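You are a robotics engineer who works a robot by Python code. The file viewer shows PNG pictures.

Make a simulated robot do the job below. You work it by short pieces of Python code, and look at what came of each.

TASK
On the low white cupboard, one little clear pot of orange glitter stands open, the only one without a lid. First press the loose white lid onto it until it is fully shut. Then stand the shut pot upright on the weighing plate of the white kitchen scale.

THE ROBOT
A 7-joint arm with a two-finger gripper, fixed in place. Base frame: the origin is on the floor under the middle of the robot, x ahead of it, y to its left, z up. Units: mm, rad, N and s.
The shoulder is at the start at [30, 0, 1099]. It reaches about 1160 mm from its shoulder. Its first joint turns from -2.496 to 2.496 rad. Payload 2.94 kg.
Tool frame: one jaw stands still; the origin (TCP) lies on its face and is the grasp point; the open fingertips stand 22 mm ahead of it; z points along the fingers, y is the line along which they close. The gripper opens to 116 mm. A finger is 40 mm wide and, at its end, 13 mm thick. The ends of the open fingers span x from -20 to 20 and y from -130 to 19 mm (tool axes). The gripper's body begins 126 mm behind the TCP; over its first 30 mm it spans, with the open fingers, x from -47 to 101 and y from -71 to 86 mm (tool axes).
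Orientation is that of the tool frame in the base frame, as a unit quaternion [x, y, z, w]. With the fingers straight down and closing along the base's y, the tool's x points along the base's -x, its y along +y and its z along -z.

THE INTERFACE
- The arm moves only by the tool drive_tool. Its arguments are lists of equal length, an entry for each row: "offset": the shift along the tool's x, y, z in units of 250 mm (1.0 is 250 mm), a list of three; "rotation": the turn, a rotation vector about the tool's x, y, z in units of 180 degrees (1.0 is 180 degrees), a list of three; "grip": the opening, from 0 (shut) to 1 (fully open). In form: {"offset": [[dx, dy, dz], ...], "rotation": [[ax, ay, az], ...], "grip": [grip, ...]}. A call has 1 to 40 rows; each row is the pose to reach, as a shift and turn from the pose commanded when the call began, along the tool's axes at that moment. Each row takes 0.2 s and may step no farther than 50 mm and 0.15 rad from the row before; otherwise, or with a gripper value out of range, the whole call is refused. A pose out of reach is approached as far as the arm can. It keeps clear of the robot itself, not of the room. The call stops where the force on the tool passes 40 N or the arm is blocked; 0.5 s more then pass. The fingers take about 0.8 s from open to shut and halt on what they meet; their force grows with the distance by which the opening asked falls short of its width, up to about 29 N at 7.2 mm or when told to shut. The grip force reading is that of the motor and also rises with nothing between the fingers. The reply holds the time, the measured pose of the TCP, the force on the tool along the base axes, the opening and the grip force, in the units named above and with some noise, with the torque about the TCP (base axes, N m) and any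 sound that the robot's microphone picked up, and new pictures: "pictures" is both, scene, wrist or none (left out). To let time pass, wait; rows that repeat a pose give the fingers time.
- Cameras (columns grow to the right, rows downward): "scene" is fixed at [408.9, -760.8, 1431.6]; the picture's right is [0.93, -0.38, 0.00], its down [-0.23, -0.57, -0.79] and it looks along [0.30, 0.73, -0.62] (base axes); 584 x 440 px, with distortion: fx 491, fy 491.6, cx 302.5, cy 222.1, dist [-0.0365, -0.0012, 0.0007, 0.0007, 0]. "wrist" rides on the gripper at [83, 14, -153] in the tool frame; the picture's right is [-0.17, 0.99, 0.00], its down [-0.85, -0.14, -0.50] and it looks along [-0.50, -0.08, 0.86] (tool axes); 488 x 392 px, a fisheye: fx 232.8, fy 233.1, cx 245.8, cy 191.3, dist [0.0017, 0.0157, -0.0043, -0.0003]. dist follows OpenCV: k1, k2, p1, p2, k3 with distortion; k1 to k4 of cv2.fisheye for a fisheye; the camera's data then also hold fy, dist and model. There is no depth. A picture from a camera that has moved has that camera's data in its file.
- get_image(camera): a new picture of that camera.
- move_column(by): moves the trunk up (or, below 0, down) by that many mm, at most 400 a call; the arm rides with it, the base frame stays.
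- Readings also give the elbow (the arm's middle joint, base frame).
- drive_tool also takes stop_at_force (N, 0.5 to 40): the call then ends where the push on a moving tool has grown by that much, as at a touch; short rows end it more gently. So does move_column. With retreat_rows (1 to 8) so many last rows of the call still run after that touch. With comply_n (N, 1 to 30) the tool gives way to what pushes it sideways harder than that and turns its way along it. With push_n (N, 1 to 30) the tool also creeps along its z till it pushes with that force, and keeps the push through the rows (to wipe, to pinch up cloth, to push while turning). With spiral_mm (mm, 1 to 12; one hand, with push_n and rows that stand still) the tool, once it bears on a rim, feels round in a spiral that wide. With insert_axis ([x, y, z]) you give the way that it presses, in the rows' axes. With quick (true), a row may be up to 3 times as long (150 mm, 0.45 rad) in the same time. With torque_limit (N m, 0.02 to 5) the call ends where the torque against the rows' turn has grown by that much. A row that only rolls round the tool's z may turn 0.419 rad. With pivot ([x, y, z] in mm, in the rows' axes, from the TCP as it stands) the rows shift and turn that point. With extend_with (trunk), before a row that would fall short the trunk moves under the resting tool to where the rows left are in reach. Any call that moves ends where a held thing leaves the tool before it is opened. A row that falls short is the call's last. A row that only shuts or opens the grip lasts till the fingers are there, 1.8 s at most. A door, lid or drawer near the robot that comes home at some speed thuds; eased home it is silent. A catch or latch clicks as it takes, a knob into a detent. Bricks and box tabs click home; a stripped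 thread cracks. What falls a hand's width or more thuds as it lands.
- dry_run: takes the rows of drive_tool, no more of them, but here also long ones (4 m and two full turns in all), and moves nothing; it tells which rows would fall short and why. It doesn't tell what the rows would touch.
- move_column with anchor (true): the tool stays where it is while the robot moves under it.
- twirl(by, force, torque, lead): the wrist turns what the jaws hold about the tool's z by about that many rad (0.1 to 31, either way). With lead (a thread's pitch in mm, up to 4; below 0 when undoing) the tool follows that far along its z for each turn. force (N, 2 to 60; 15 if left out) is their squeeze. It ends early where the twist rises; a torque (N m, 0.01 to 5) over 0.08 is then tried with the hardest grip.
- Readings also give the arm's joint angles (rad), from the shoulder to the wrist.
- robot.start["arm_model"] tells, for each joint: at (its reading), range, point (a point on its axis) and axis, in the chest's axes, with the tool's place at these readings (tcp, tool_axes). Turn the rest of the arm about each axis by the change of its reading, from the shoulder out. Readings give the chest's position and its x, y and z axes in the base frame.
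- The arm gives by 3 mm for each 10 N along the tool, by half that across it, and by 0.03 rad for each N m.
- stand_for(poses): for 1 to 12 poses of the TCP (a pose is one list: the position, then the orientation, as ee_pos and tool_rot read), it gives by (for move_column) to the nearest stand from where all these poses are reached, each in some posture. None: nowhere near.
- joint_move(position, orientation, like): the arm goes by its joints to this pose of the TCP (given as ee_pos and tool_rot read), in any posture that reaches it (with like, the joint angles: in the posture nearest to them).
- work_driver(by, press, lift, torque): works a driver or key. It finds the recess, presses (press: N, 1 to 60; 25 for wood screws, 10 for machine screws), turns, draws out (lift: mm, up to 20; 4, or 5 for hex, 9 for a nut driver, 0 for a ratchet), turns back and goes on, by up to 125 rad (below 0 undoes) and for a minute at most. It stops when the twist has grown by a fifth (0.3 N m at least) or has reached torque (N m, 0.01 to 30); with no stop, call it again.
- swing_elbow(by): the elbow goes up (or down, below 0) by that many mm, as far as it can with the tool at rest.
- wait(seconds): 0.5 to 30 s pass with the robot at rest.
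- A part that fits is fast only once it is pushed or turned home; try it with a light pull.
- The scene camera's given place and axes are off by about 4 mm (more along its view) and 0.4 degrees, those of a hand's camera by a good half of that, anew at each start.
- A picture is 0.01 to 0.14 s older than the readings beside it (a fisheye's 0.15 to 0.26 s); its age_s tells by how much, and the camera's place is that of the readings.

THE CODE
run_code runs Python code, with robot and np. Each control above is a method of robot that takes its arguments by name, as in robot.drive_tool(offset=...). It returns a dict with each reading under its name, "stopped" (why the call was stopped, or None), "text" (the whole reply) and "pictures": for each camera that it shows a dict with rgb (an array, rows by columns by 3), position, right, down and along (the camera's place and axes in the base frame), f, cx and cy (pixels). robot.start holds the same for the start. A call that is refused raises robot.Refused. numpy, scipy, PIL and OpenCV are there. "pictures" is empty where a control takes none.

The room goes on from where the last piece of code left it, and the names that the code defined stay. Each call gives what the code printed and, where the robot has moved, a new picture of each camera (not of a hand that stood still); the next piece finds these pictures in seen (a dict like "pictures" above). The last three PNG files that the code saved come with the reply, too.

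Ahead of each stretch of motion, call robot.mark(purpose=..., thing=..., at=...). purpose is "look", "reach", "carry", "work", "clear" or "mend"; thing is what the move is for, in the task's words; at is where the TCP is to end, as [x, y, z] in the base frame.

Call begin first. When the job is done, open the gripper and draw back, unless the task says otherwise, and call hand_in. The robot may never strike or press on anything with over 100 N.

Request:
begin()

```text
The code runs in /workdir/runs/start0.
time: 0.0
ee_pos: [617.5, 288.0, 1072.3]
tool_rot: [0.001, 1.0, 0.0, -0.001]
wrist_force: [-0.6, -0.7, -0.4]
wrist_torque: [-0.01, 0.01, 0.02]
grip_width: 116.1
grasp_force: 0.1
joint angles: [-0.03, 0.347, -0.288, 0.122, 0.278, 0.511, 0.531]
elbow: [427.7, 175.2, 1435.5]
trunk travel left (down, up): [-277.0, 213.0]
chest position: [3.5, 1.1, 1182.4]
chest axes: [[1.0, 0.0, -0.0021], [0.0, 1.0, -0.001], [0.0021, 0.001, 1.0]]
at 0 s; pictures: scene, wrist
```

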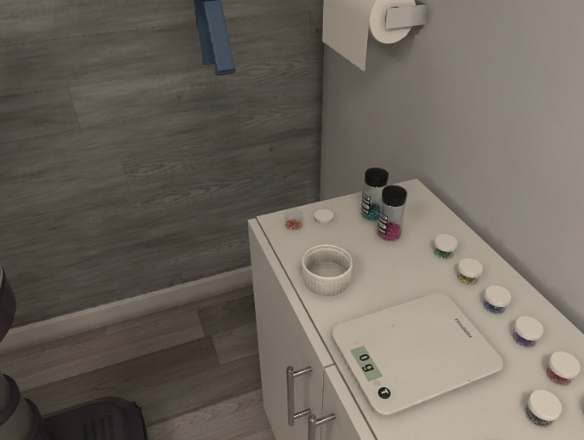

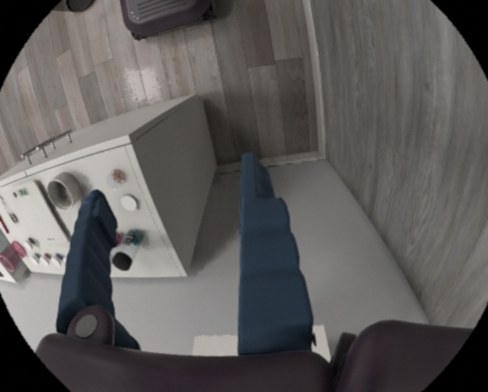

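```python
import cv2, pickle
from PIL import Image
print(robot.start.keys())
for k,v in robot.start.items():
    if k not in('pictures',): print(k, v)
P=robot.start['pictures']
for c in P:
    print(c,{k:v for k,v in P[c].items() if k!='rgb'})
def crop(p,x0,y0,x1,y1,s,name):
    im=Image.fromarray(p['rgb']).crop((x0,y0,x1,y1)).resize(((x1-x0)*s,(y1-y0)*s),Image.BICUBIC); im.save(name)
crop(P['scene'],260,180,360,260,10,'a.png')
crop(P['wrist'],85,150,165,230,10,'b.png')
crop(P['scene'],240,150,584,440,3,'c.png')
```

```text
dict_keys(['stopped', 'text', 'time', 'ee_pos', 'tool_rot', 'wrist_force', 'wrist_torque', 'grip_width', 'grasp_force', 'joint angles', 'elbow', 'trunk travel left (down, up)', 'chest position', 'chest axes', 'pictures', 'arm_model'])
stopped None
text time: 0.0
ee_pos: [617.5, 288.0, 1072.3]
tool_rot: [0.001, 1.0, 0.0, -0.001]
wrist_force: [-0.6, -0.7, -0.4]
wrist_torque: [-0.01, 0.01, 0.02]
grip_width: 116.1
grasp_force: 0.1
joint angles: [-0.03, 0.347, -0.288, 0.122, 0.278, 0.511, 0.531]
elbow: [427.7, 175.2, 1435.5]
trunk travel left (down, up): [-277.0, 213.0]
chest position: [3.5, 1.1, 1182.4]
chest axes: [[1.0, 0.0, -0.0021], [0.0, 1.0, -0.001], [0.0021, 0.001, 1.0]]
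time 0.0
ee_pos [617.5, 288.0, 1072.3]
tool_rot [0.001, 1.0, 0.0, -0.001]
wrist_force [-0.6, -0.7, -0.4]
wrist_torque [-0.01, 0.01, 0.02]
grip_width 116.1
grasp_force 0.1
joint angles [-0.03, 0.347, -0.288, 0.122, 0.278, 0.511, 0.531]
elbow [427.7, 175.2, 1435.5]
trunk travel left (down, up) [-277.0, 213.0]
chest position [3.5, 1.1, 1182.4]
chest axes [[1.0, 0.0, -0.0021], [0.0, 1.0, -0.001], [0.0021, 0.001, 1.0]]
arm_model {'at': [-0.02985, 0.34767, -0.28798, 0.12287, 0.27751, 0.51156, 0.53093], 'range': [[-2.46091, 2.46091], [-0.41888, 0.64577], [-0.62832, 0.62832], [-0.29671, 0.64577], [-2.86234, 2.86234], [-0.68068, 0.68068], [-3.00197, 3.00197]], 'point': [[27.6, -1.1, -84.0], [94.1, 0.7, 117.7], [208.7, 23.4, 185.2], [421.5, 174.4, 255.2], [480.3, 208.9, 253.0], [612.0, 286.1, 156.3], [612.2, 286.2, 96.3]], 'axis': [[0.0021, 0.001, -1.0], [-0.0893, 2.9987, 0.0028], [1.0109, 0.0317, -1.7254], [-1.9784, 3.2984, -1.0984], [0.8619, 0.506, -0.0331], [-1.5188, 2.5871, -0.0025], [0.0032, 0.0009, -1.0]], 'slides': [False, False, False, False, False, False, False], 'tcp': [612.9, 286.4, -106.7], 'tool_axes': [[-1.0, 0.0001, -0.0032], [0.0001, 1.0, 0.0009], [0.0032, 0.0009, -1.0]]}
scene {'position': array([ 408.9, -760.8, 1431.6]), 'right': array([ 0.9264, -0.3766,  0.    ]), 'down': array([-0.2326, -0.5721, -0.7865]), 'along': array([ 0.2962,  0.7286, -0.6176]), 'f': 491.0, 'cx': 302.5, 'cy': 222.1, 'fy': 491.6, 'dist': array([-0.0365, -0.0012,  0.0007,  0.0007,  0.    ]), 'model': 'radial', 'age_s': 0.063}
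wrist {'position': array([ 534.8,  303.5, 1224.1]), 'right': array([ 0.1651,  0.9863, -0.0013]), 'down': array([ 0.8535, -0.1423,  0.5013]), 'along': array([ 0.4942, -0.0839, -0.8652]), 'f': 232.8, 'cx': 245.8, 'cy': 191.3, 'fy': 233.1, 'dist': array([ 0.0017,  0.0157, -0.0043, -0.0003]), 'model': 'fisheye', 'age_s': 0.224}
at 0 s; pictures: a.png, b.png, c.png
```

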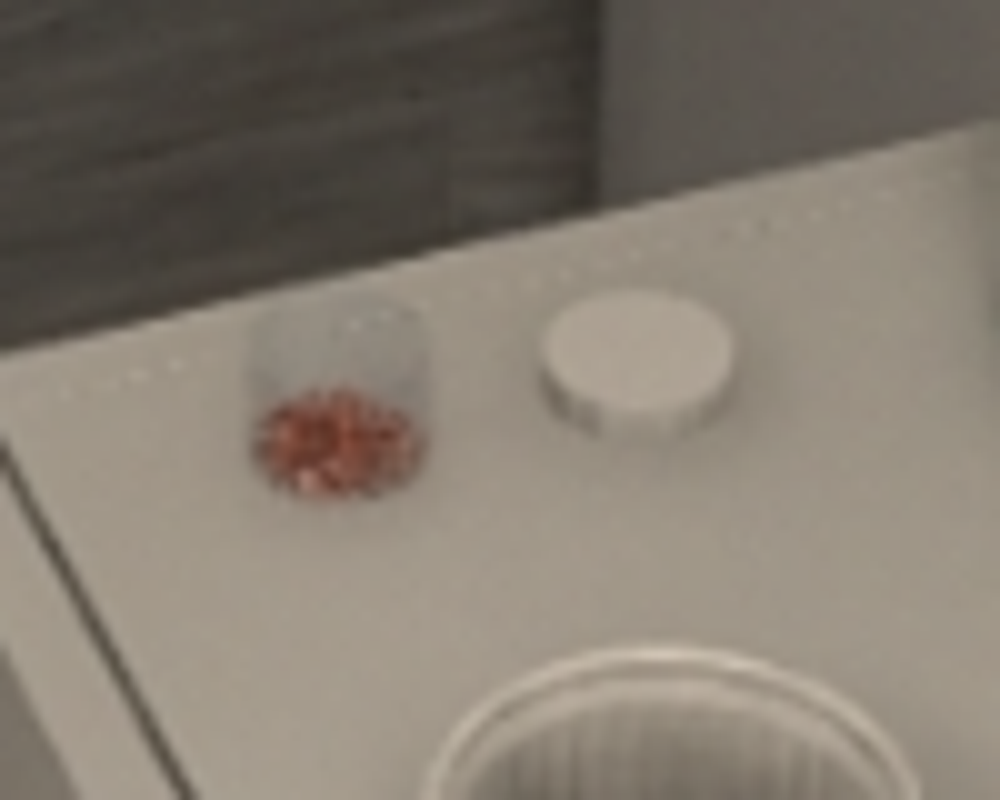

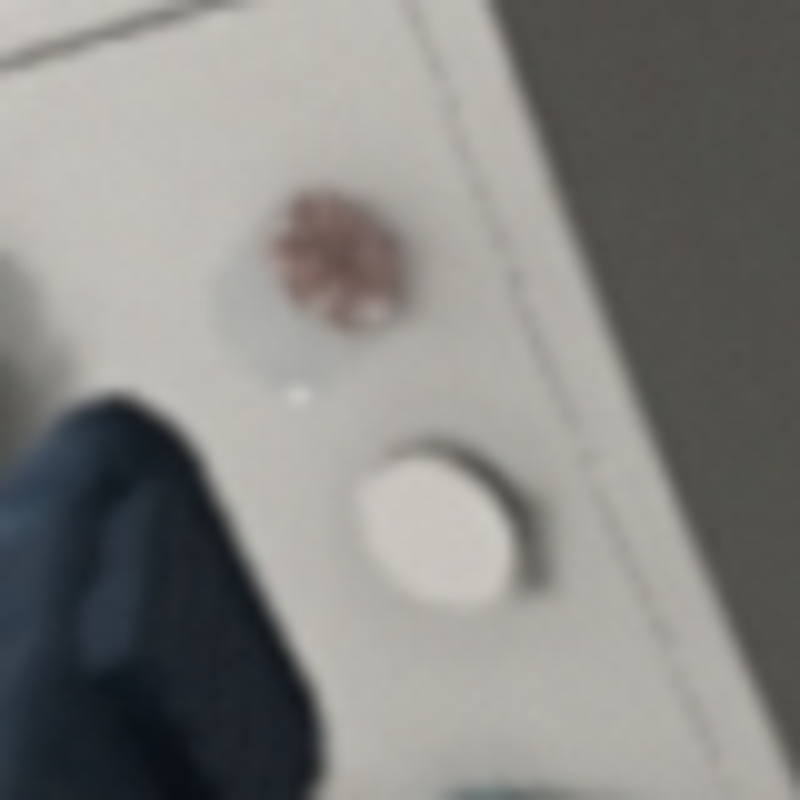

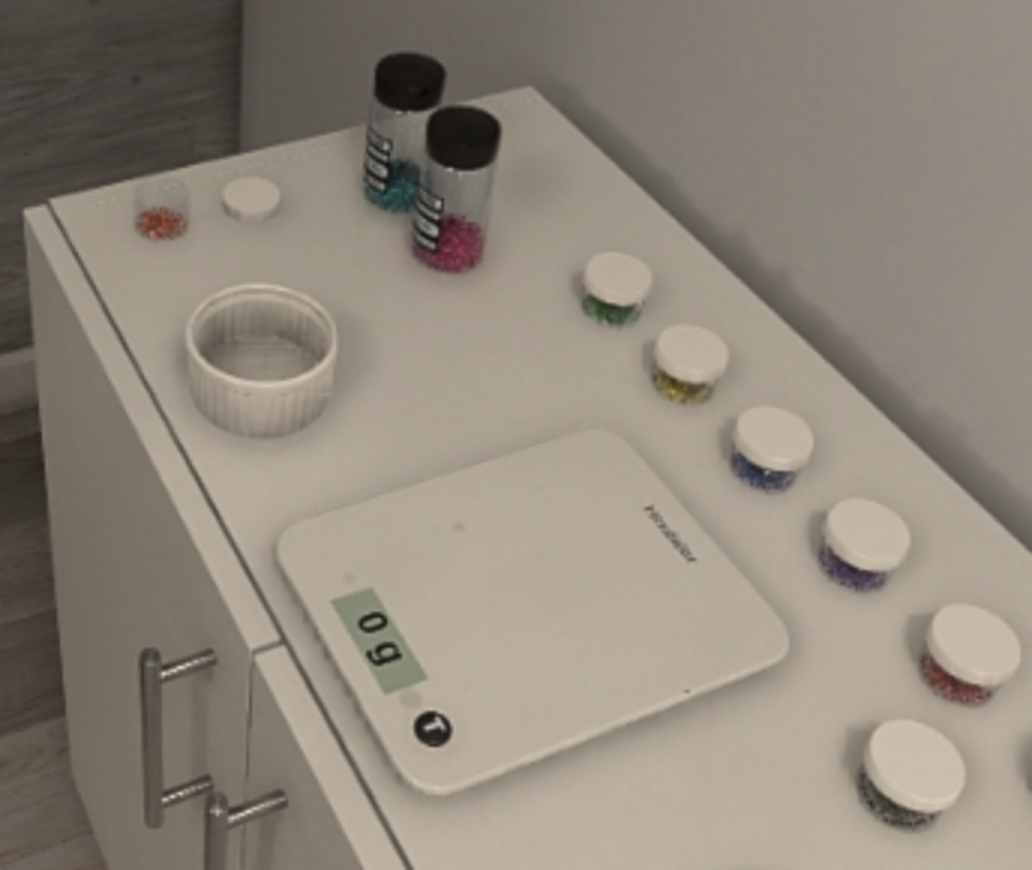

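```python
from scipy.spatial.transform import Rotation as R
from scipy.optimize import least_squares
np.set_printoptions(precision=2,suppress=True)
def Kof(p): return np.array([[p['f'],0,p['cx']],[0,p['fy'],p['cy']],[0,0,1.]])
def Rof(p):
    M=np.array([p['right'],p['down'],p['along']]).T
    u,_,vt=np.linalg.svd(M); return u@vt
def ray(p,uv):
    a=np.array([[uv]],float)
    n=(cv2.fisheye.undistortPoints(a,Kof(p),np.array(p['dist'])) if p['model']=='fisheye' else cv2.undistortPoints(a,Kof(p),np.array(p['dist'])))[0,0]
    d=Rof(p)@np.array([n[0],n[1],1]); return np.array(p['position'],float),d/np.linalg.norm(d)
def proj(p,X):
    X=np.atleast_2d(np.array(X,float)); c=(X-p['position'])@Rof(p)
    if p['model']=='fisheye':
        return cv2.fisheye.projectPoints(c[None].copy(),np.zeros(3),np.zeros(3),Kof(p),np.array(p['dist']))[0][0]
    return cv2.projectPoints(c,np.zeros(3),np.zeros(3),Kof(p),np.array(p['dist']))[0][:,0]
def tri(*obs):
    A=np.zeros((3,3));b=np.zeros(3);rs=[]
    for p,uv in obs:
        o,d=ray(p,uv);M=np.eye(3)-np.outer(d,d);A+=M;b+=M@o;rs.append((o,M))
    X=np.linalg.solve(A,b); return X,[np.linalg.norm(M@(X-o)) for o,M in rs]
def onz(p,uv,z):
    o,d=ray(p,uv); return o+d*(z-o[2])/d[2]
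S0,W0=P['scene'],P['wrist']
def c2(x0,y0,s,X,Y): return (x0+X/s-.5,y0+Y/s-.5)
print('lid top',tri((S0,c2(260,180,10,638,350)),(W0,c2(85,150,10,438,530))))
print('glitter',tri((S0,c2(260,180,10,338,444)),(W0,c2(85,150,10,338,260))))
crop(W0,0,120,220,300,5,'a.png')
crop(S0,230,0,450,260,4,'b.png')
```

```text
lid top (array([759.21, -14.47, 805.12]), [np.float64(0.4513129402319195), np.float64(0.4513129402321819)])
glitter (array([690.82, -14.1 , 799.65]), [np.float64(1.1065712644092718), np.float64(1.1065712644093963)])
at 0 s; pictures: a.png, b.png
```

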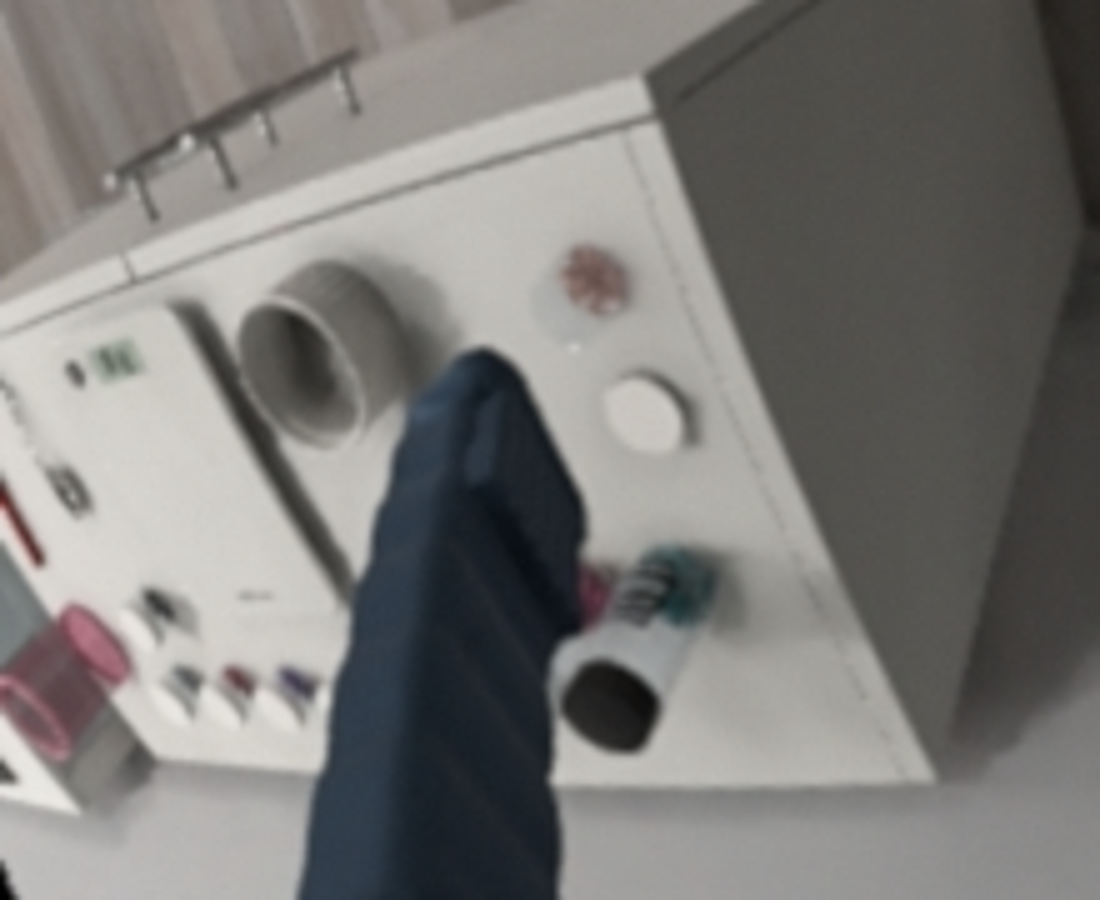

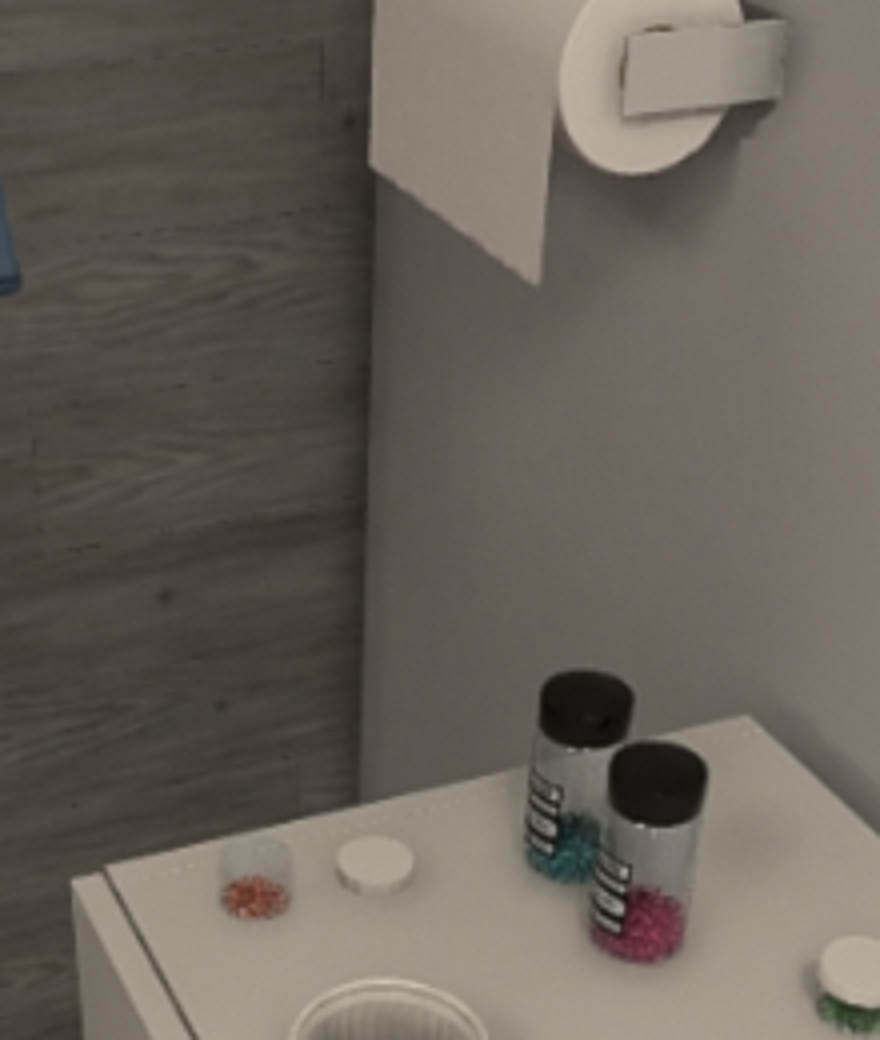

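```python
s=lambda X,Y:c2(230,0,4,X,Y); w=lambda X,Y:c2(0,120,5,X,Y); s3=lambda X,Y:c2(240,150,3,X,Y)
print('corner door',tri((S0,s(72,881)),(W0,w(641,76))))
print('corner top',tri((S0,s(105,868)),(W0,w(657,118))))
print('corner back',tri((S0,s(749,715)),(W0,w(936,779))))
print('teal top',tri((S0,s(586,694)),(W0,w(603,712))))
print('ramekin top',tri((S0,s3(262,336)),(W0,w(300,372))))
print('T',tri((S0,s3(433,728)),(W0,w(76,374))))
print('disp',tri((S0,s3(379,641)),(W0,w(118,358))))
print('door gap',tri((S0,s3(283,642)),(W0,w(135,281))))
Z=795
print('pink base',onz(S0,s(638,930),Z+3),'teal base',onz(S0,s(570,855),Z+3))
print('pink top',onz(S0,s(658,770),890))
for q in [(270,535),(610,422),(800,660),(425,800)]: print('scale',onz(S0,s3(*q),812))
sa=lambda X,Y:c2(260,180,10,X,Y)
print('lid dia',np.linalg.norm(onz(S0,sa(542,352),805)-onz(S0,sa(735,350),805)))
print('pot dia',np.linalg.norm(onz(S0,sa(248,400),810)-onz(S0,sa(432,400),810)))
print('ram dia',np.linalg.norm(onz(S0,s3(187,340),840)-onz(S0,s3(338,336),840)))
print('towel',[onz(S0,s(538,288),z) for z in (1000,1050,1100)])
print(tri((S0,s(538,288)),(W0,(194,336))),tri((S0,s(370,165)),(W0,(324,325))))
```

```text
corner door (array([608.72,  43.07, 793.54]), [np.float64(1.2398977942452152), np.float64(1.2398977942449676)])
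corner top (array([627.69,  45.01, 795.25]), [np.float64(1.3282116265943258), np.float64(1.3282116265943944)])
corner back (array([1029.84,   44.58,  795.45]), [np.float64(1.0117923473412636), np.float64(1.0117923473413968)])
teal top (array([857.94, -44.78, 901.72]), [np.float64(1.1652666650133707), np.float64(1.1652666650134655)])
ramekin top (array([ 687.61, -185.38,  841.22]), [np.float64(1.6856480947002392), np.float64(1.6856480947002106)])
T (array([ 661.82, -439.33,  818.15]), [np.float64(1.3755355403338991), np.float64(1.3755355403338148)])
disp (array([ 661.72, -384.85,  815.3 ]), [np.float64(1.936743742969193), np.float64(1.9367437429693197)])
door gap (array([ 624.71, -355.  ,  796.34]), [np.float64(1.06518527017577), np.float64(1.0651852701758684)])
pink base [ 863.86 -109.94  798.  ] teal base [862.07 -40.92 798.  ]
pink top [ 868.63 -101.17  890.  ]
scale [ 642.81 -300.48  812.  ]
scale [ 860.26 -299.38  812.  ]
scale [ 853.21 -472.42  812.  ]
scale [ 644.15 -467.06  812.  ]
lid dia 40.70348153358774
pot dia 37.979003234573334
ram dia 89.1899073317525
towel [array([ 965.42,  224.49, 1000.  ]), array([ 900.94,  110.34, 1050.  ]), array([ 836.47,   -3.8 , 1100.  ])]
(array([ 920.55,  142.38, 1039.56]), [np.float64(3.8581285345764202), np.float64(3.858128534576788)]) (array([ 925.14,  375.17, 1036.73]), [np.float64(5.010201509594825), np.float64(5.010201509594405)])
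at 0 s; pictures: none, as the robot has not moved
```

```python
crop(S0,170,0,270,90,9,'a.png')
crop(W0,0,100,488,392,2,'b.png')
print(proj(S0,[[617.5,288,1072.3],[617.5-20,288,1050.3],[617.5+20,288,1050.3],[617.5-20,288-116,1050.3],[617.5+20,288-116,1050.3],[617.5-20,288-130,1050.3],[617.5+20,288-130,1050.3]]))
print(proj(W0,[[617.5,288,1072.3],[617.5-20,288,1050.3],[617.5+20,288,1050.3],[617.5-20,288-116,1050.3],[617.5+20,288-116,1050.3],[617.5-20,288-130,1050.3],[617.5+20,288-130,1050.3]]))
print(robot.stand_for(poses=[[759,7,819,0,1,0,0],[691,7,840,0,1,0,0],[760,-365,850,0,1,0,0],[759,7,950,0,1,0,0],[617.5,288,1072,0,1,0,0]]))
```

```text
[[208.65  51.59]
 [200.73  62.93]
 [218.76  60.36]
 [213.68  82.26]
 [233.15  79.25]
 [215.4   84.82]
 [235.05  81.76]]
[[243.88 186.86]
 [239.86 151.62]
 [247.98 194.45]
 [116.7  175.12]
 [132.4  210.71]
 [105.52 177.65]
 [121.45 212.22]]
{'stopped': None, 'text': 'by: None', 'by': None, 'pictures': {}}
at 0 s; pictures: scene, wrist, a.png, b.png
```

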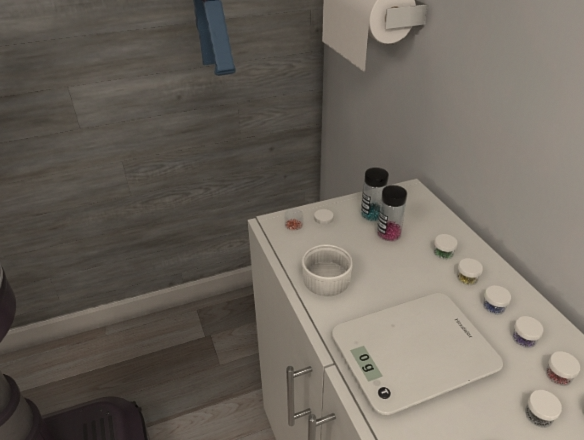

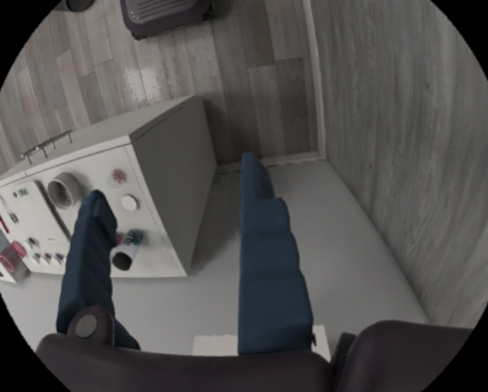

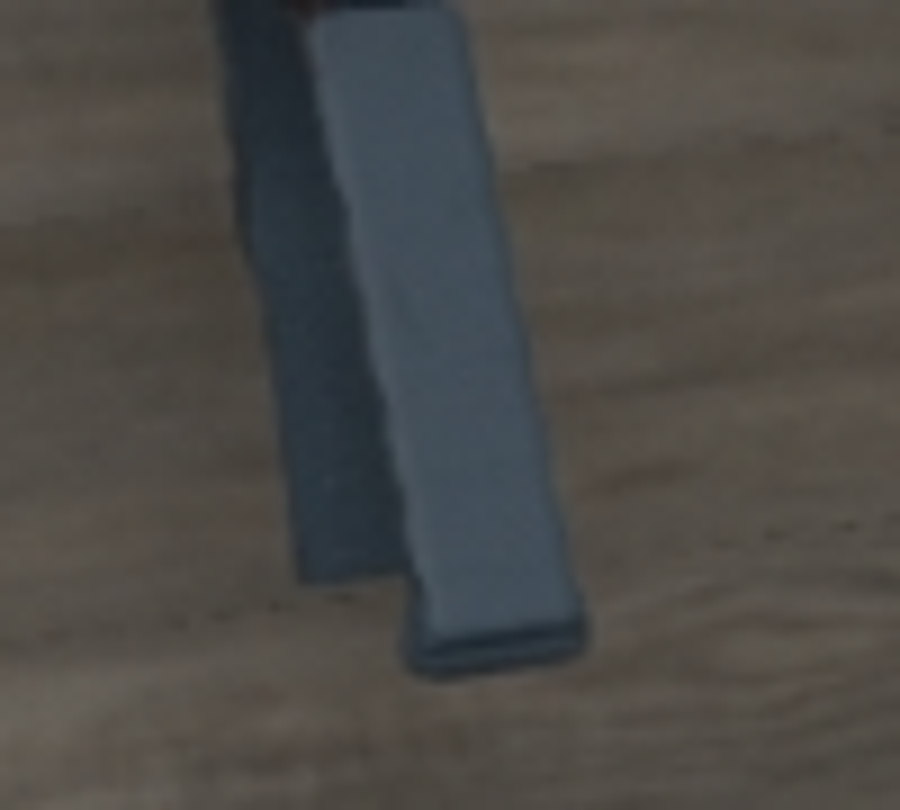

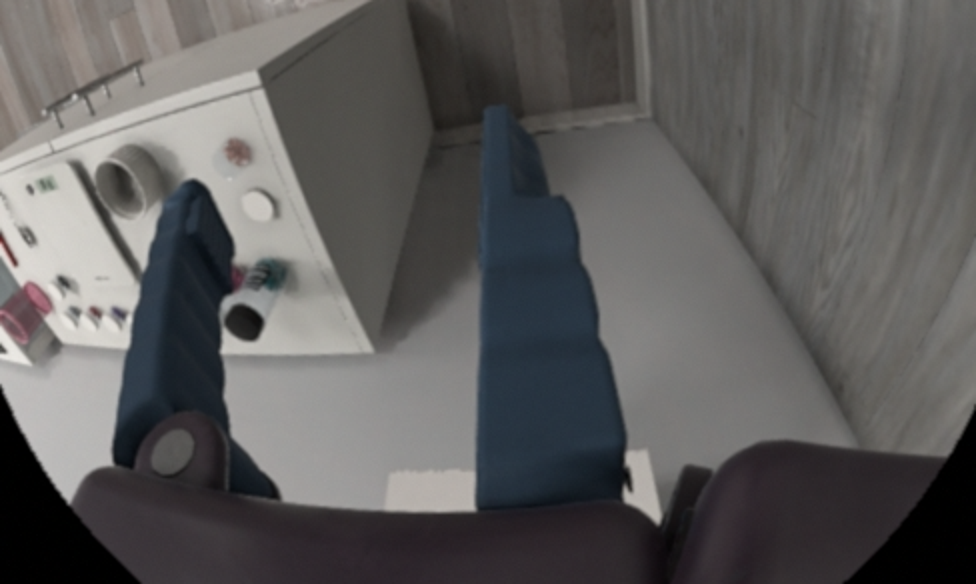

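```python
for p in [[759,7,819],[691,7,840],[760,-365,850],[759,7,950],[617.5,288,1072]]:
    print(p,robot.stand_for(poses=[p+[0,1,0,0]])['text'])
AM=robot.start['arm_model']
def fk(q,chest=None,axes=None):
    chest=np.array(robot.start['chest position'] if chest is None else chest); A=np.array(robot.start['chest axes'] if axes is None else axes).T
    Rm=np.eye(3);t=np.zeros(3);pts=[]
    for i in range(7):
        p=np.array(AM['point'][i]);r=R.from_rotvec(np.array(AM['axis'][i])*(q[i]-AM['at'][i])).as_matrix()
        pts.append(chest+A@(Rm@p+t))
        t=Rm@(p-r@p)+t;Rm=Rm@r
    return chest+A@(Rm@np.array(AM['tcp'])+t),A@Rm@np.array(AM['tool_axes']).T,np.array(pts)
print(fk(AM['at']))
# pivot in tool frame
def totool(X,pos,rot): return R.from_quat(rot).inv().apply(np.array(X)-pos)
o,d=ray(W0,(86,326)); pos0=np.array(robot.start['ee_pos']);rot0=robot.start['tool_rot']
ot=totool(o,pos0,rot0);dt=R.from_quat(rot0).inv().apply(d)
print(ot)
for x in (20,25,30): print(ot+dt*(x-ot[0])/dt[0])
for uv in [(97,190),(103,194),(90,193),(116,222),(116,243),(243,154),(253,153),(288,203),(242,205),(239,354)]:
    dt=R.from_quat(rot0).inv().apply(ray(W0,uv)[1]); print(uv,[ot+dt*(x-ot[0])/dt[0] for x in (20,-20)])
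```

```text
[759, 7, 819] by: -100.0
[691, 7, 840] by: 0.0
[760, -365, 850] by: None
[759, 7, 950] by: 100.0
[617.5, 288, 1072] by: 0.0
(array([ 616.18,  287.39, 1074.13]), array([[-1.,  0.,  0.],
       [ 0.,  1., -0.],
       [-0., -0., -1.]]), array([[  30.92,   -0.08, 1098.34],
       [  97.85,    1.92, 1299.9 ],
       [ 212.59,   24.69, 1367.14],
       [ 425.54,  175.76, 1436.54],
       [ 484.33,  210.25, 1434.18],
       [ 615.83,  287.36, 1337.13],
       [ 615.9 ,  287.4 , 1277.13]]))
[  83.03   15.33 -151.63]
[  20.    -54.24 -122.94]
[  25.    -48.72 -125.22]
[  30.   -43.2 -127.5]
(97, 190) [array([  20.  , -123.13,   -3.89]), array([ -20.  , -211.  ,   89.86])]
(103, 194) [array([  20.  , -109.31,  -14.17]), array([ -20.  , -188.41,   73.07])]
(90, 193) [array([  20.  , -129.37,   -7.2 ]), array([ -20.  , -221.2 ,   84.45])]
(116, 222) [array([ 20.  , -72.1 , -55.98]), array([ -20.  , -127.59,    4.73])]
(116, 243) [array([ 20.  , -61.8 , -75.21]), array([ -20.  , -110.74,  -26.71])]
(243, 154) [array([20.  ,  2.57, 15.53]), array([-20.  ,  -5.53, 121.6 ])]
(253, 153) [array([20.  , 10.29, 14.4 ]), array([-20.  ,   7.09, 119.77])]
(288, 203) [array([ 20.  ,  25.4 , -58.76]), array([-20.  ,  31.79,   0.18])]
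(242, 205) [array([ 20.  ,   2.89, -54.86]), array([-20.  ,  -5.  ,   6.55])]
(239, 354) [array([  20.  ,    3.03, -128.32]), array([ -20.  ,   -4.78, -113.53])]
at 0 s; pictures: scene, wrist
```

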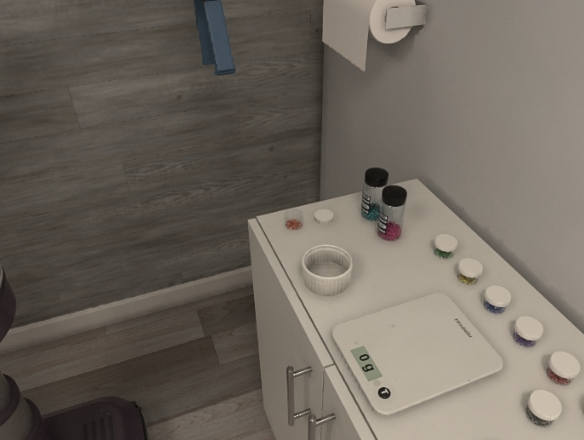

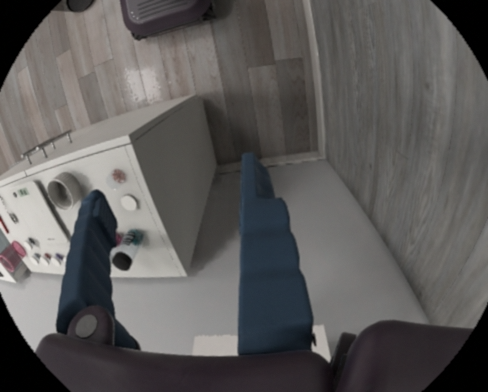

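```python
rng=np.array(AM['range']);C0=np.array(robot.start['chest position'])
def toolR(yaw=0,tilt=0,roll=0):
    # yaw about base z (deg); tilt: fingers lean forward (about closing axis); roll about tool x
    return (R.from_euler('z',yaw,degrees=True)*R.from_euler('y',-tilt,degrees=True)*R.from_quat([0,1,0,0])*R.from_euler('x',roll,degrees=True))
def ik(pos,Rt,dz=0,q0=None,n=1):
    best=None;rs=np.random.RandomState(0)
    for k in range(n):
        qi=np.array(AM['at'] if q0 is None else q0) if k==0 else rs.uniform(rng[:,0],rng[:,1])
        def f(q):
            p,r,_=fk(q,C0+[0,0,dz]);return np.r_[p-pos,300*R.from_matrix(r@Rt.as_matrix().T).as_rotvec(),0.05*(q-qi)]
        s_=least_squares(f,np.clip(qi,rng[:,0]+1e-4,rng[:,1]-1e-4),bounds=(rng[:,0],rng[:,1]),max_nfev=100)
        e=np.linalg.norm(s_.fun[:6])
        if best is None or e<best[0]-0.05: best=(e,s_.x)
        if e<0.1:break
    return best
from scipy.optimize import minimize
for dz in (0,-100,-150,-200,-270):
    out=[]
    for z in (819,860,950):
        q=None
        for x in range(660,860,10):
            e,q=ik(np.array([x,7,z]),toolR(),dz,q)
            if e>0.5:break
        out.append((z,x-10,q))
    print(dz,out)
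```

```text
0 [(819, 700, array([ 0.09,  0.6 , -0.05, -0.07, -0.02,  0.54,  0.01])), (860, 710, array([ 0.09,  0.58, -0.05, -0.07, -0.02,  0.56,  0.01])), (950, 730, array([ 0.09,  0.53, -0.05, -0.07, -0.  ,  0.61,  0.01]))]
-100 [(819, 730, array([ 0.09,  0.54, -0.05, -0.07, -0.01,  0.59,  0.01])), (860, 730, array([ 0.09,  0.52, -0.05, -0.07,  0.  ,  0.61,  0.01])), (950, 740, array([ 0.09,  0.48, -0.05, -0.07,  0.01,  0.66,  0.01]))]
-150 [(819, 740, array([ 0.09,  0.52, -0.05, -0.07,  0.  ,  0.61,  0.01])), (860, 740, array([ 0.09,  0.5 , -0.05, -0.07,  0.01,  0.64,  0.01])), (950, 740, array([ 0.09,  0.45, -0.05, -0.07,  0.02,  0.68,  0.01]))]
-200 [(819, 740, array([ 0.09,  0.49, -0.05, -0.07,  0.01,  0.64,  0.01])), (860, 740, array([ 0.09,  0.47, -0.05, -0.07,  0.02,  0.66,  0.01])), (950, 730, array([ 0.09,  0.41, -0.05, -0.04,  0.03,  0.68,  0.01]))]
-270 [(819, 740, array([ 0.09,  0.46, -0.05, -0.07,  0.02,  0.67,  0.01])), (860, 730, array([ 0.09,  0.42, -0.05, -0.04,  0.03,  0.68,  0.01])), (950, 700, array([ 0.09,  0.34, -0.05,  0.02,  0.05,  0.68,  0.01]))]
at 0 s; pictures: none, as the robot has not moved
```

```python
LOG=[]
ST={'pos':np.array(robot.start['ee_pos']),'R':R.from_quat(robot.start['tool_rot']),'g':1.0}
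def upd(r,pr=True):
    ST['pos']=np.array(r['ee_pos'],float);ST['R']=R.from_quat(r['tool_rot']);ST['r']=r;LOG.append(r)
    if pr: print(r['text'])
    return r
def rows(way,step=30,astep=0.09,nmin=2):
    # way: list of (pos,R,grip); smooth eased path through the way points
    from scipy.spatial.transform import Slerp
    from scipy.interpolate import PchipInterpolator
    ps=[ST['pos']]+[np.array(w_[0],float) for w_ in way];Rs=[ST['R']]+[w_[1] for w_ in way];gs=[ST['g']]+[w_[2] for w_ in way]
    d=[max(np.linalg.norm(ps[i+1]-ps[i])/step,(Rs[i+1]*Rs[i].inv()).magnitude()/astep,1e-3) for i in range(len(way))]
    u=np.r_[0,np.cumsum(d)];n=max(nmin,int(np.ceil(u[-1]*1.3)))
    t=np.arange(1,n+1)/n;t=0.4*t+0.6*(0.5-0.5*np.cos(np.pi*t));t=np.clip(t*u[-1],0,u[-1])
    Pp=PchipInterpolator(u,np.array(ps))(t);Rr=Slerp(u,R.concatenate(Rs))(t);G=np.interp(t,u,gs)
    Ri=ST['R'].inv()
    return dict(offset=(Ri.apply(Pp-ST['pos'])/250).tolist(),rotation=((Ri*Rr).as_rotvec()/np.pi).tolist(),grip=G.tolist())
def go(way,step=30,astep=0.09,nmin=2,**kw):
    rw=rows(way,step,astep,nmin);r=robot.drive_tool(**rw,**kw);ST['g']=way[-1][2];return upd(r)
def shot(cam,n=6):
    ps=[robot.get_image(camera=cam)['pictures'][cam] for i in range(n)]
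    p=dict(ps[-1]);p['rgbf']=np.mean([q['rgb'].astype(float) for q in ps[1:]],0);p['rgb']=p['rgbf'].round().astype(np.uint8)
    for k in('position','right','down','along'):p[k]=np.mean([q[k] for q in ps[1:]],0)
    p['spread']=np.std([q['position'] for q in ps],0)
    return p
robot.mark(purpose='reach',thing='loose white lid',at=[742,9,822])
r=upd(robot.move_column(by=-150))
W1=robot.get_image(camera='wrist')['pictures']['wrist']
way=[([726,12,895],toolR(0,12),0.5)]
print(robot.dry_run(**rows(way+[([762,12,822],toolR(0,12),0.5)]))['text'])
```

```text
time: 2.6
ee_pos: [617.6, 287.5, 922.4]
tool_rot: [0.001, 1.0, -0.001, -0.002]
wrist_force: [-0.3, 0.8, 0.5]
wrist_torque: [-0.01, 0.0, -0.04]
grip_width: 116.1
grasp_force: 0.0
joint angles: [-0.021, 0.349, -0.293, 0.12, 0.278, 0.513, 0.534]
elbow: [427.0, 175.1, 1286.7]
trunk travel left (down, up): [-127.0, 363.0]
chest position: [2.1, 0.3, 1035.3]
chest axes: [[1.0, 0.0, -0.0022], [0.0, 1.0, -0.001], [0.0022, 0.001, 1.0]]
every row is in reach
at 3 s; pictures: scene, wrist
```

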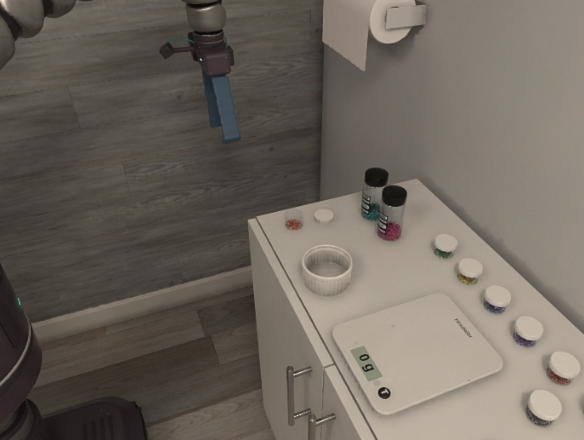

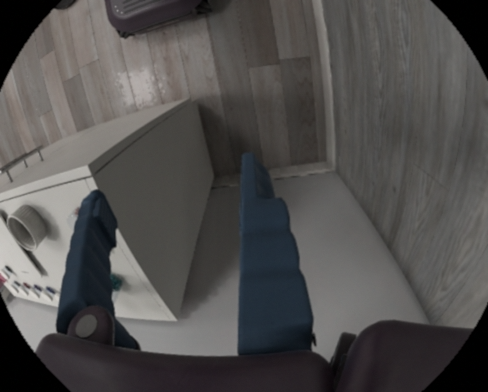

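```python
S1=shot('scene',8);W1=shot('wrist',4);T1=(ST['pos'].copy(),ST['R'])
r=go([([738,12,885],toolR(0,12),0.5)],step=40)
W2=shot('wrist',8);S2=shot('scene',6);T2=(ST['pos'].copy(),ST['R'])
print({k:v for k,v in W2.items() if not k.startswith('rgb')})
crop(W2,150,30,310,230,5,'a.png')
crop(S2,260,100,380,250,7,'b.png')
crop(S1,270,195,345,240,14,'c.png')
```

```text
time: 5.6
ee_pos: [739.1, 13.1, 886.2]
tool_rot: [-0.001, 0.994, 0.0, 0.106]
wrist_force: [0.8, 0.1, 0.0]
wrist_torque: [-0.01, 0.01, 0.0]
grip_width: 57.5
grasp_force: 0.0
joint angles: [0.223, 0.337, -0.183, 0.206, 0.192, 0.354, 0.031]
elbow: [465.0, 5.7, 1282.1]
joints allow a turn about the tool's z of: [2.967, -3.316]
trunk travel left (down, up): [-127.0, 363.0]
chest position: [3.4, -0.7, 1034.2]
chest axes: [[1.0, 0.0, -0.0023], [0.0, 1.0, 0.0], [0.0023, 0.0, 1.0]]
{'position': array([ 626.1,   26.1, 1016.6]), 'right': array([0.16, 0.99, 0.03]), 'down': array([ 0.73, -0.14,  0.67]), 'along': array([ 0.67, -0.08, -0.74]), 'f': 232.8, 'cx': 245.8, 'cy': 191.3, 'fy': 233.1, 'dist': array([ 0.  ,  0.02, -0.  , -0.  ]), 'model': 'fisheye', 'age_s': 0.22, 'spread': array([0., 0., 0.])}
at 6 s; pictures: scene, wrist, a.png, b.png, c.png
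```

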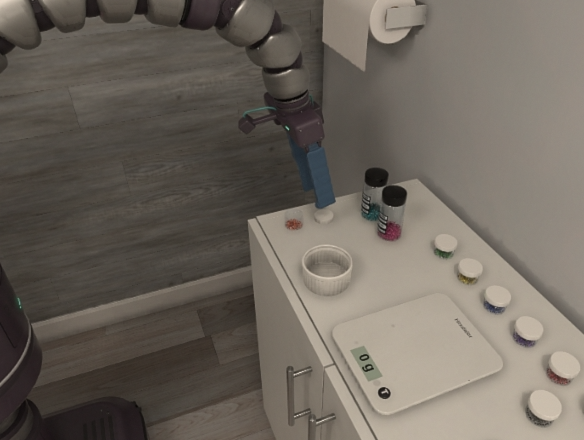

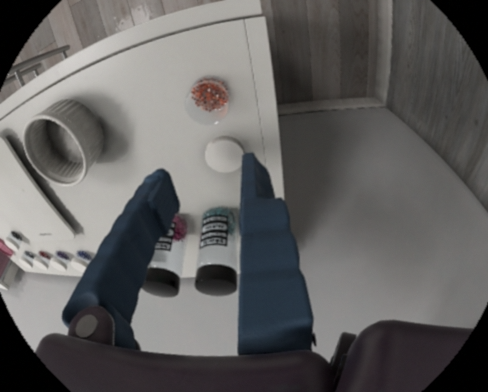

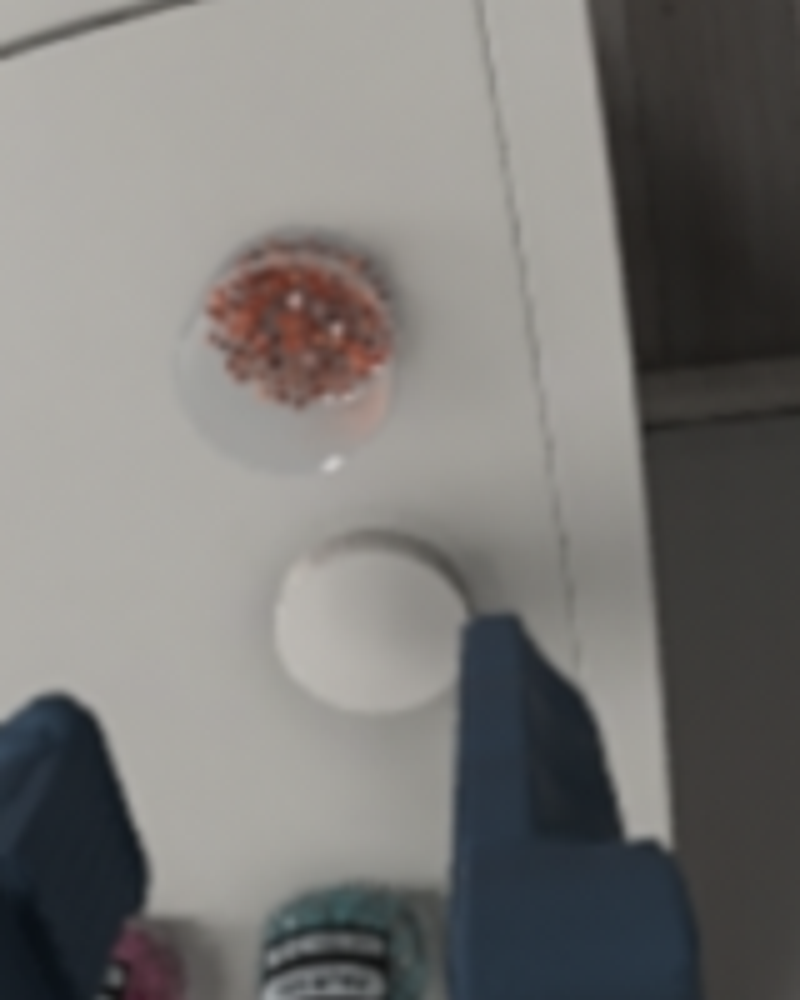

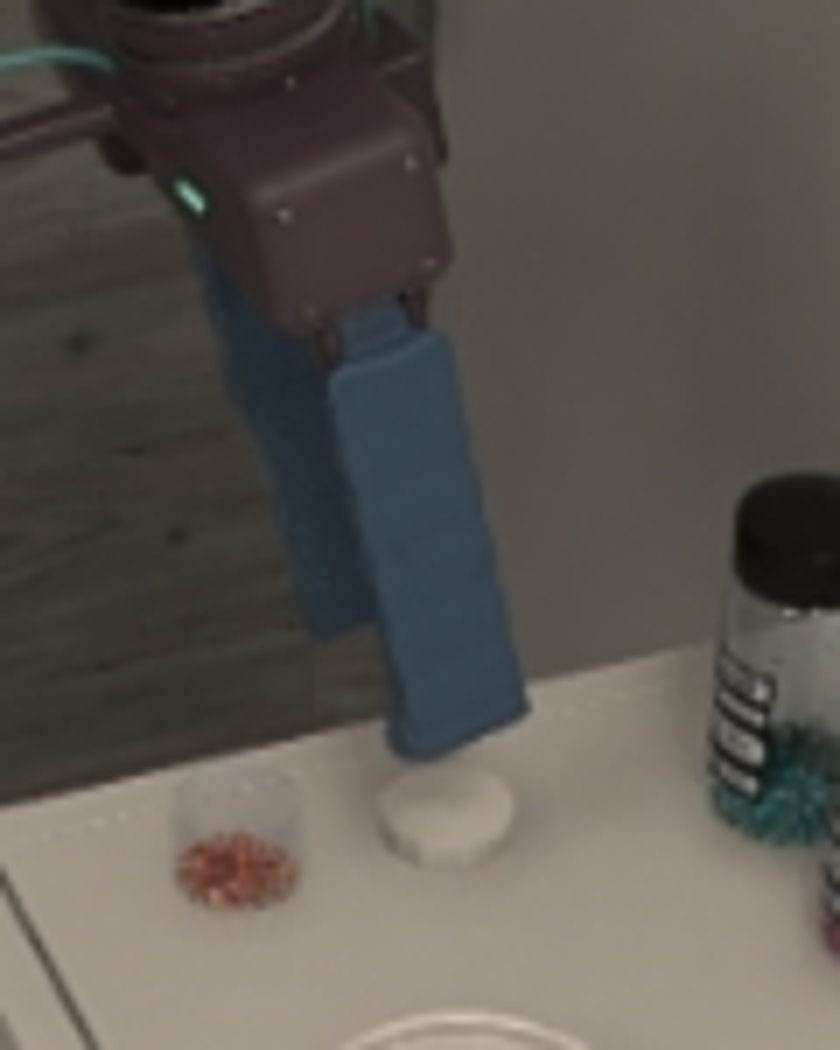

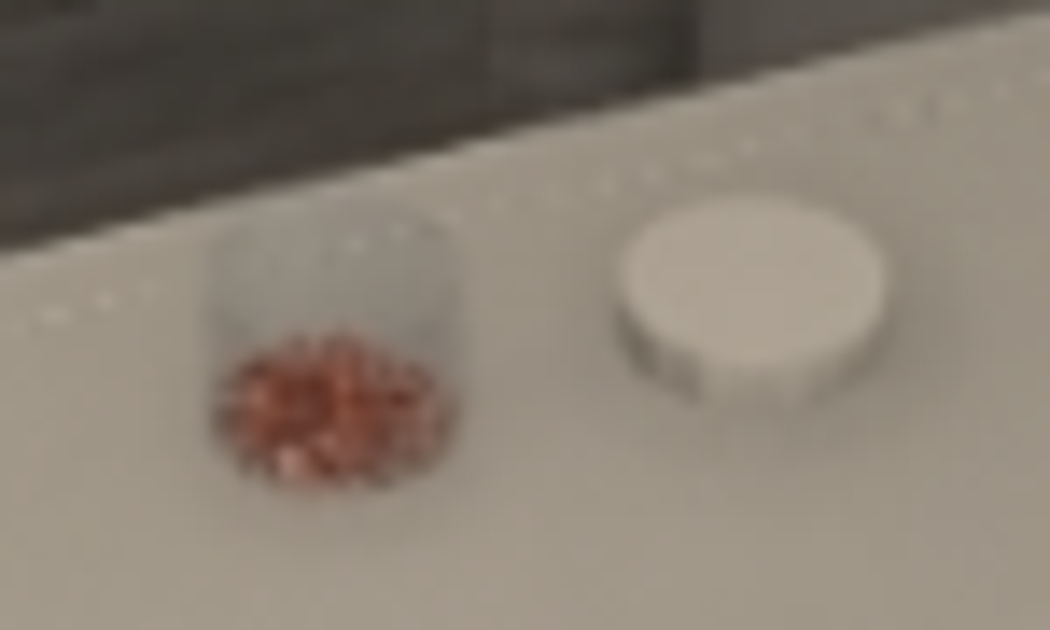

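```python
def enh(p,x0,y0,x1,y1,s,name,lo=None,hi=None,curves=(),pts=()):
    a=p.get('rgbf',p['rgb']).astype(np.float32)[y0:y1,x0:x1]
    a=cv2.resize(a,None,fx=s,fy=s,interpolation=cv2.INTER_CUBIC)
    if lo is None: lo,hi=np.percentile(a,[1,99.5])
    a=np.ascontiguousarray(np.clip((a-lo)/(hi-lo)*255,0,255).astype(np.uint8))
    cols=[(0,255,0),(255,255,0),(0,255,255),(255,0,255),(255,0,0),(0,0,255)]
    for i,c in enumerate(curves):
        for u,v in proj(p,c): cv2.circle(a,(int(round((u+.5-x0)*s)),int(round((v+.5-y0)*s))),2,cols[i%6],-1)
    for u,v in pts: cv2.circle(a,(int(round((u+.5-x0)*s)),int(round((v+.5-y0)*s))),2,(255,0,0),-1)
    Image.fromarray(a).save(name)
def circ(c,r,n=48): t=np.linspace(0,2*np.pi,n,endpoint=False);return np.array(c)+np.c_[r*np.cos(t),r*np.sin(t),0*t]
enh(W2,175,65,245,135,14,'a.png',120,190)
enh(W2,195,125,265,185,14,'b.png',40,200)
enh(W2,50,140,320,360,4,'c.png',10,110)
```

```text
at 6 s; pictures: a.png, b.png, c.png
```

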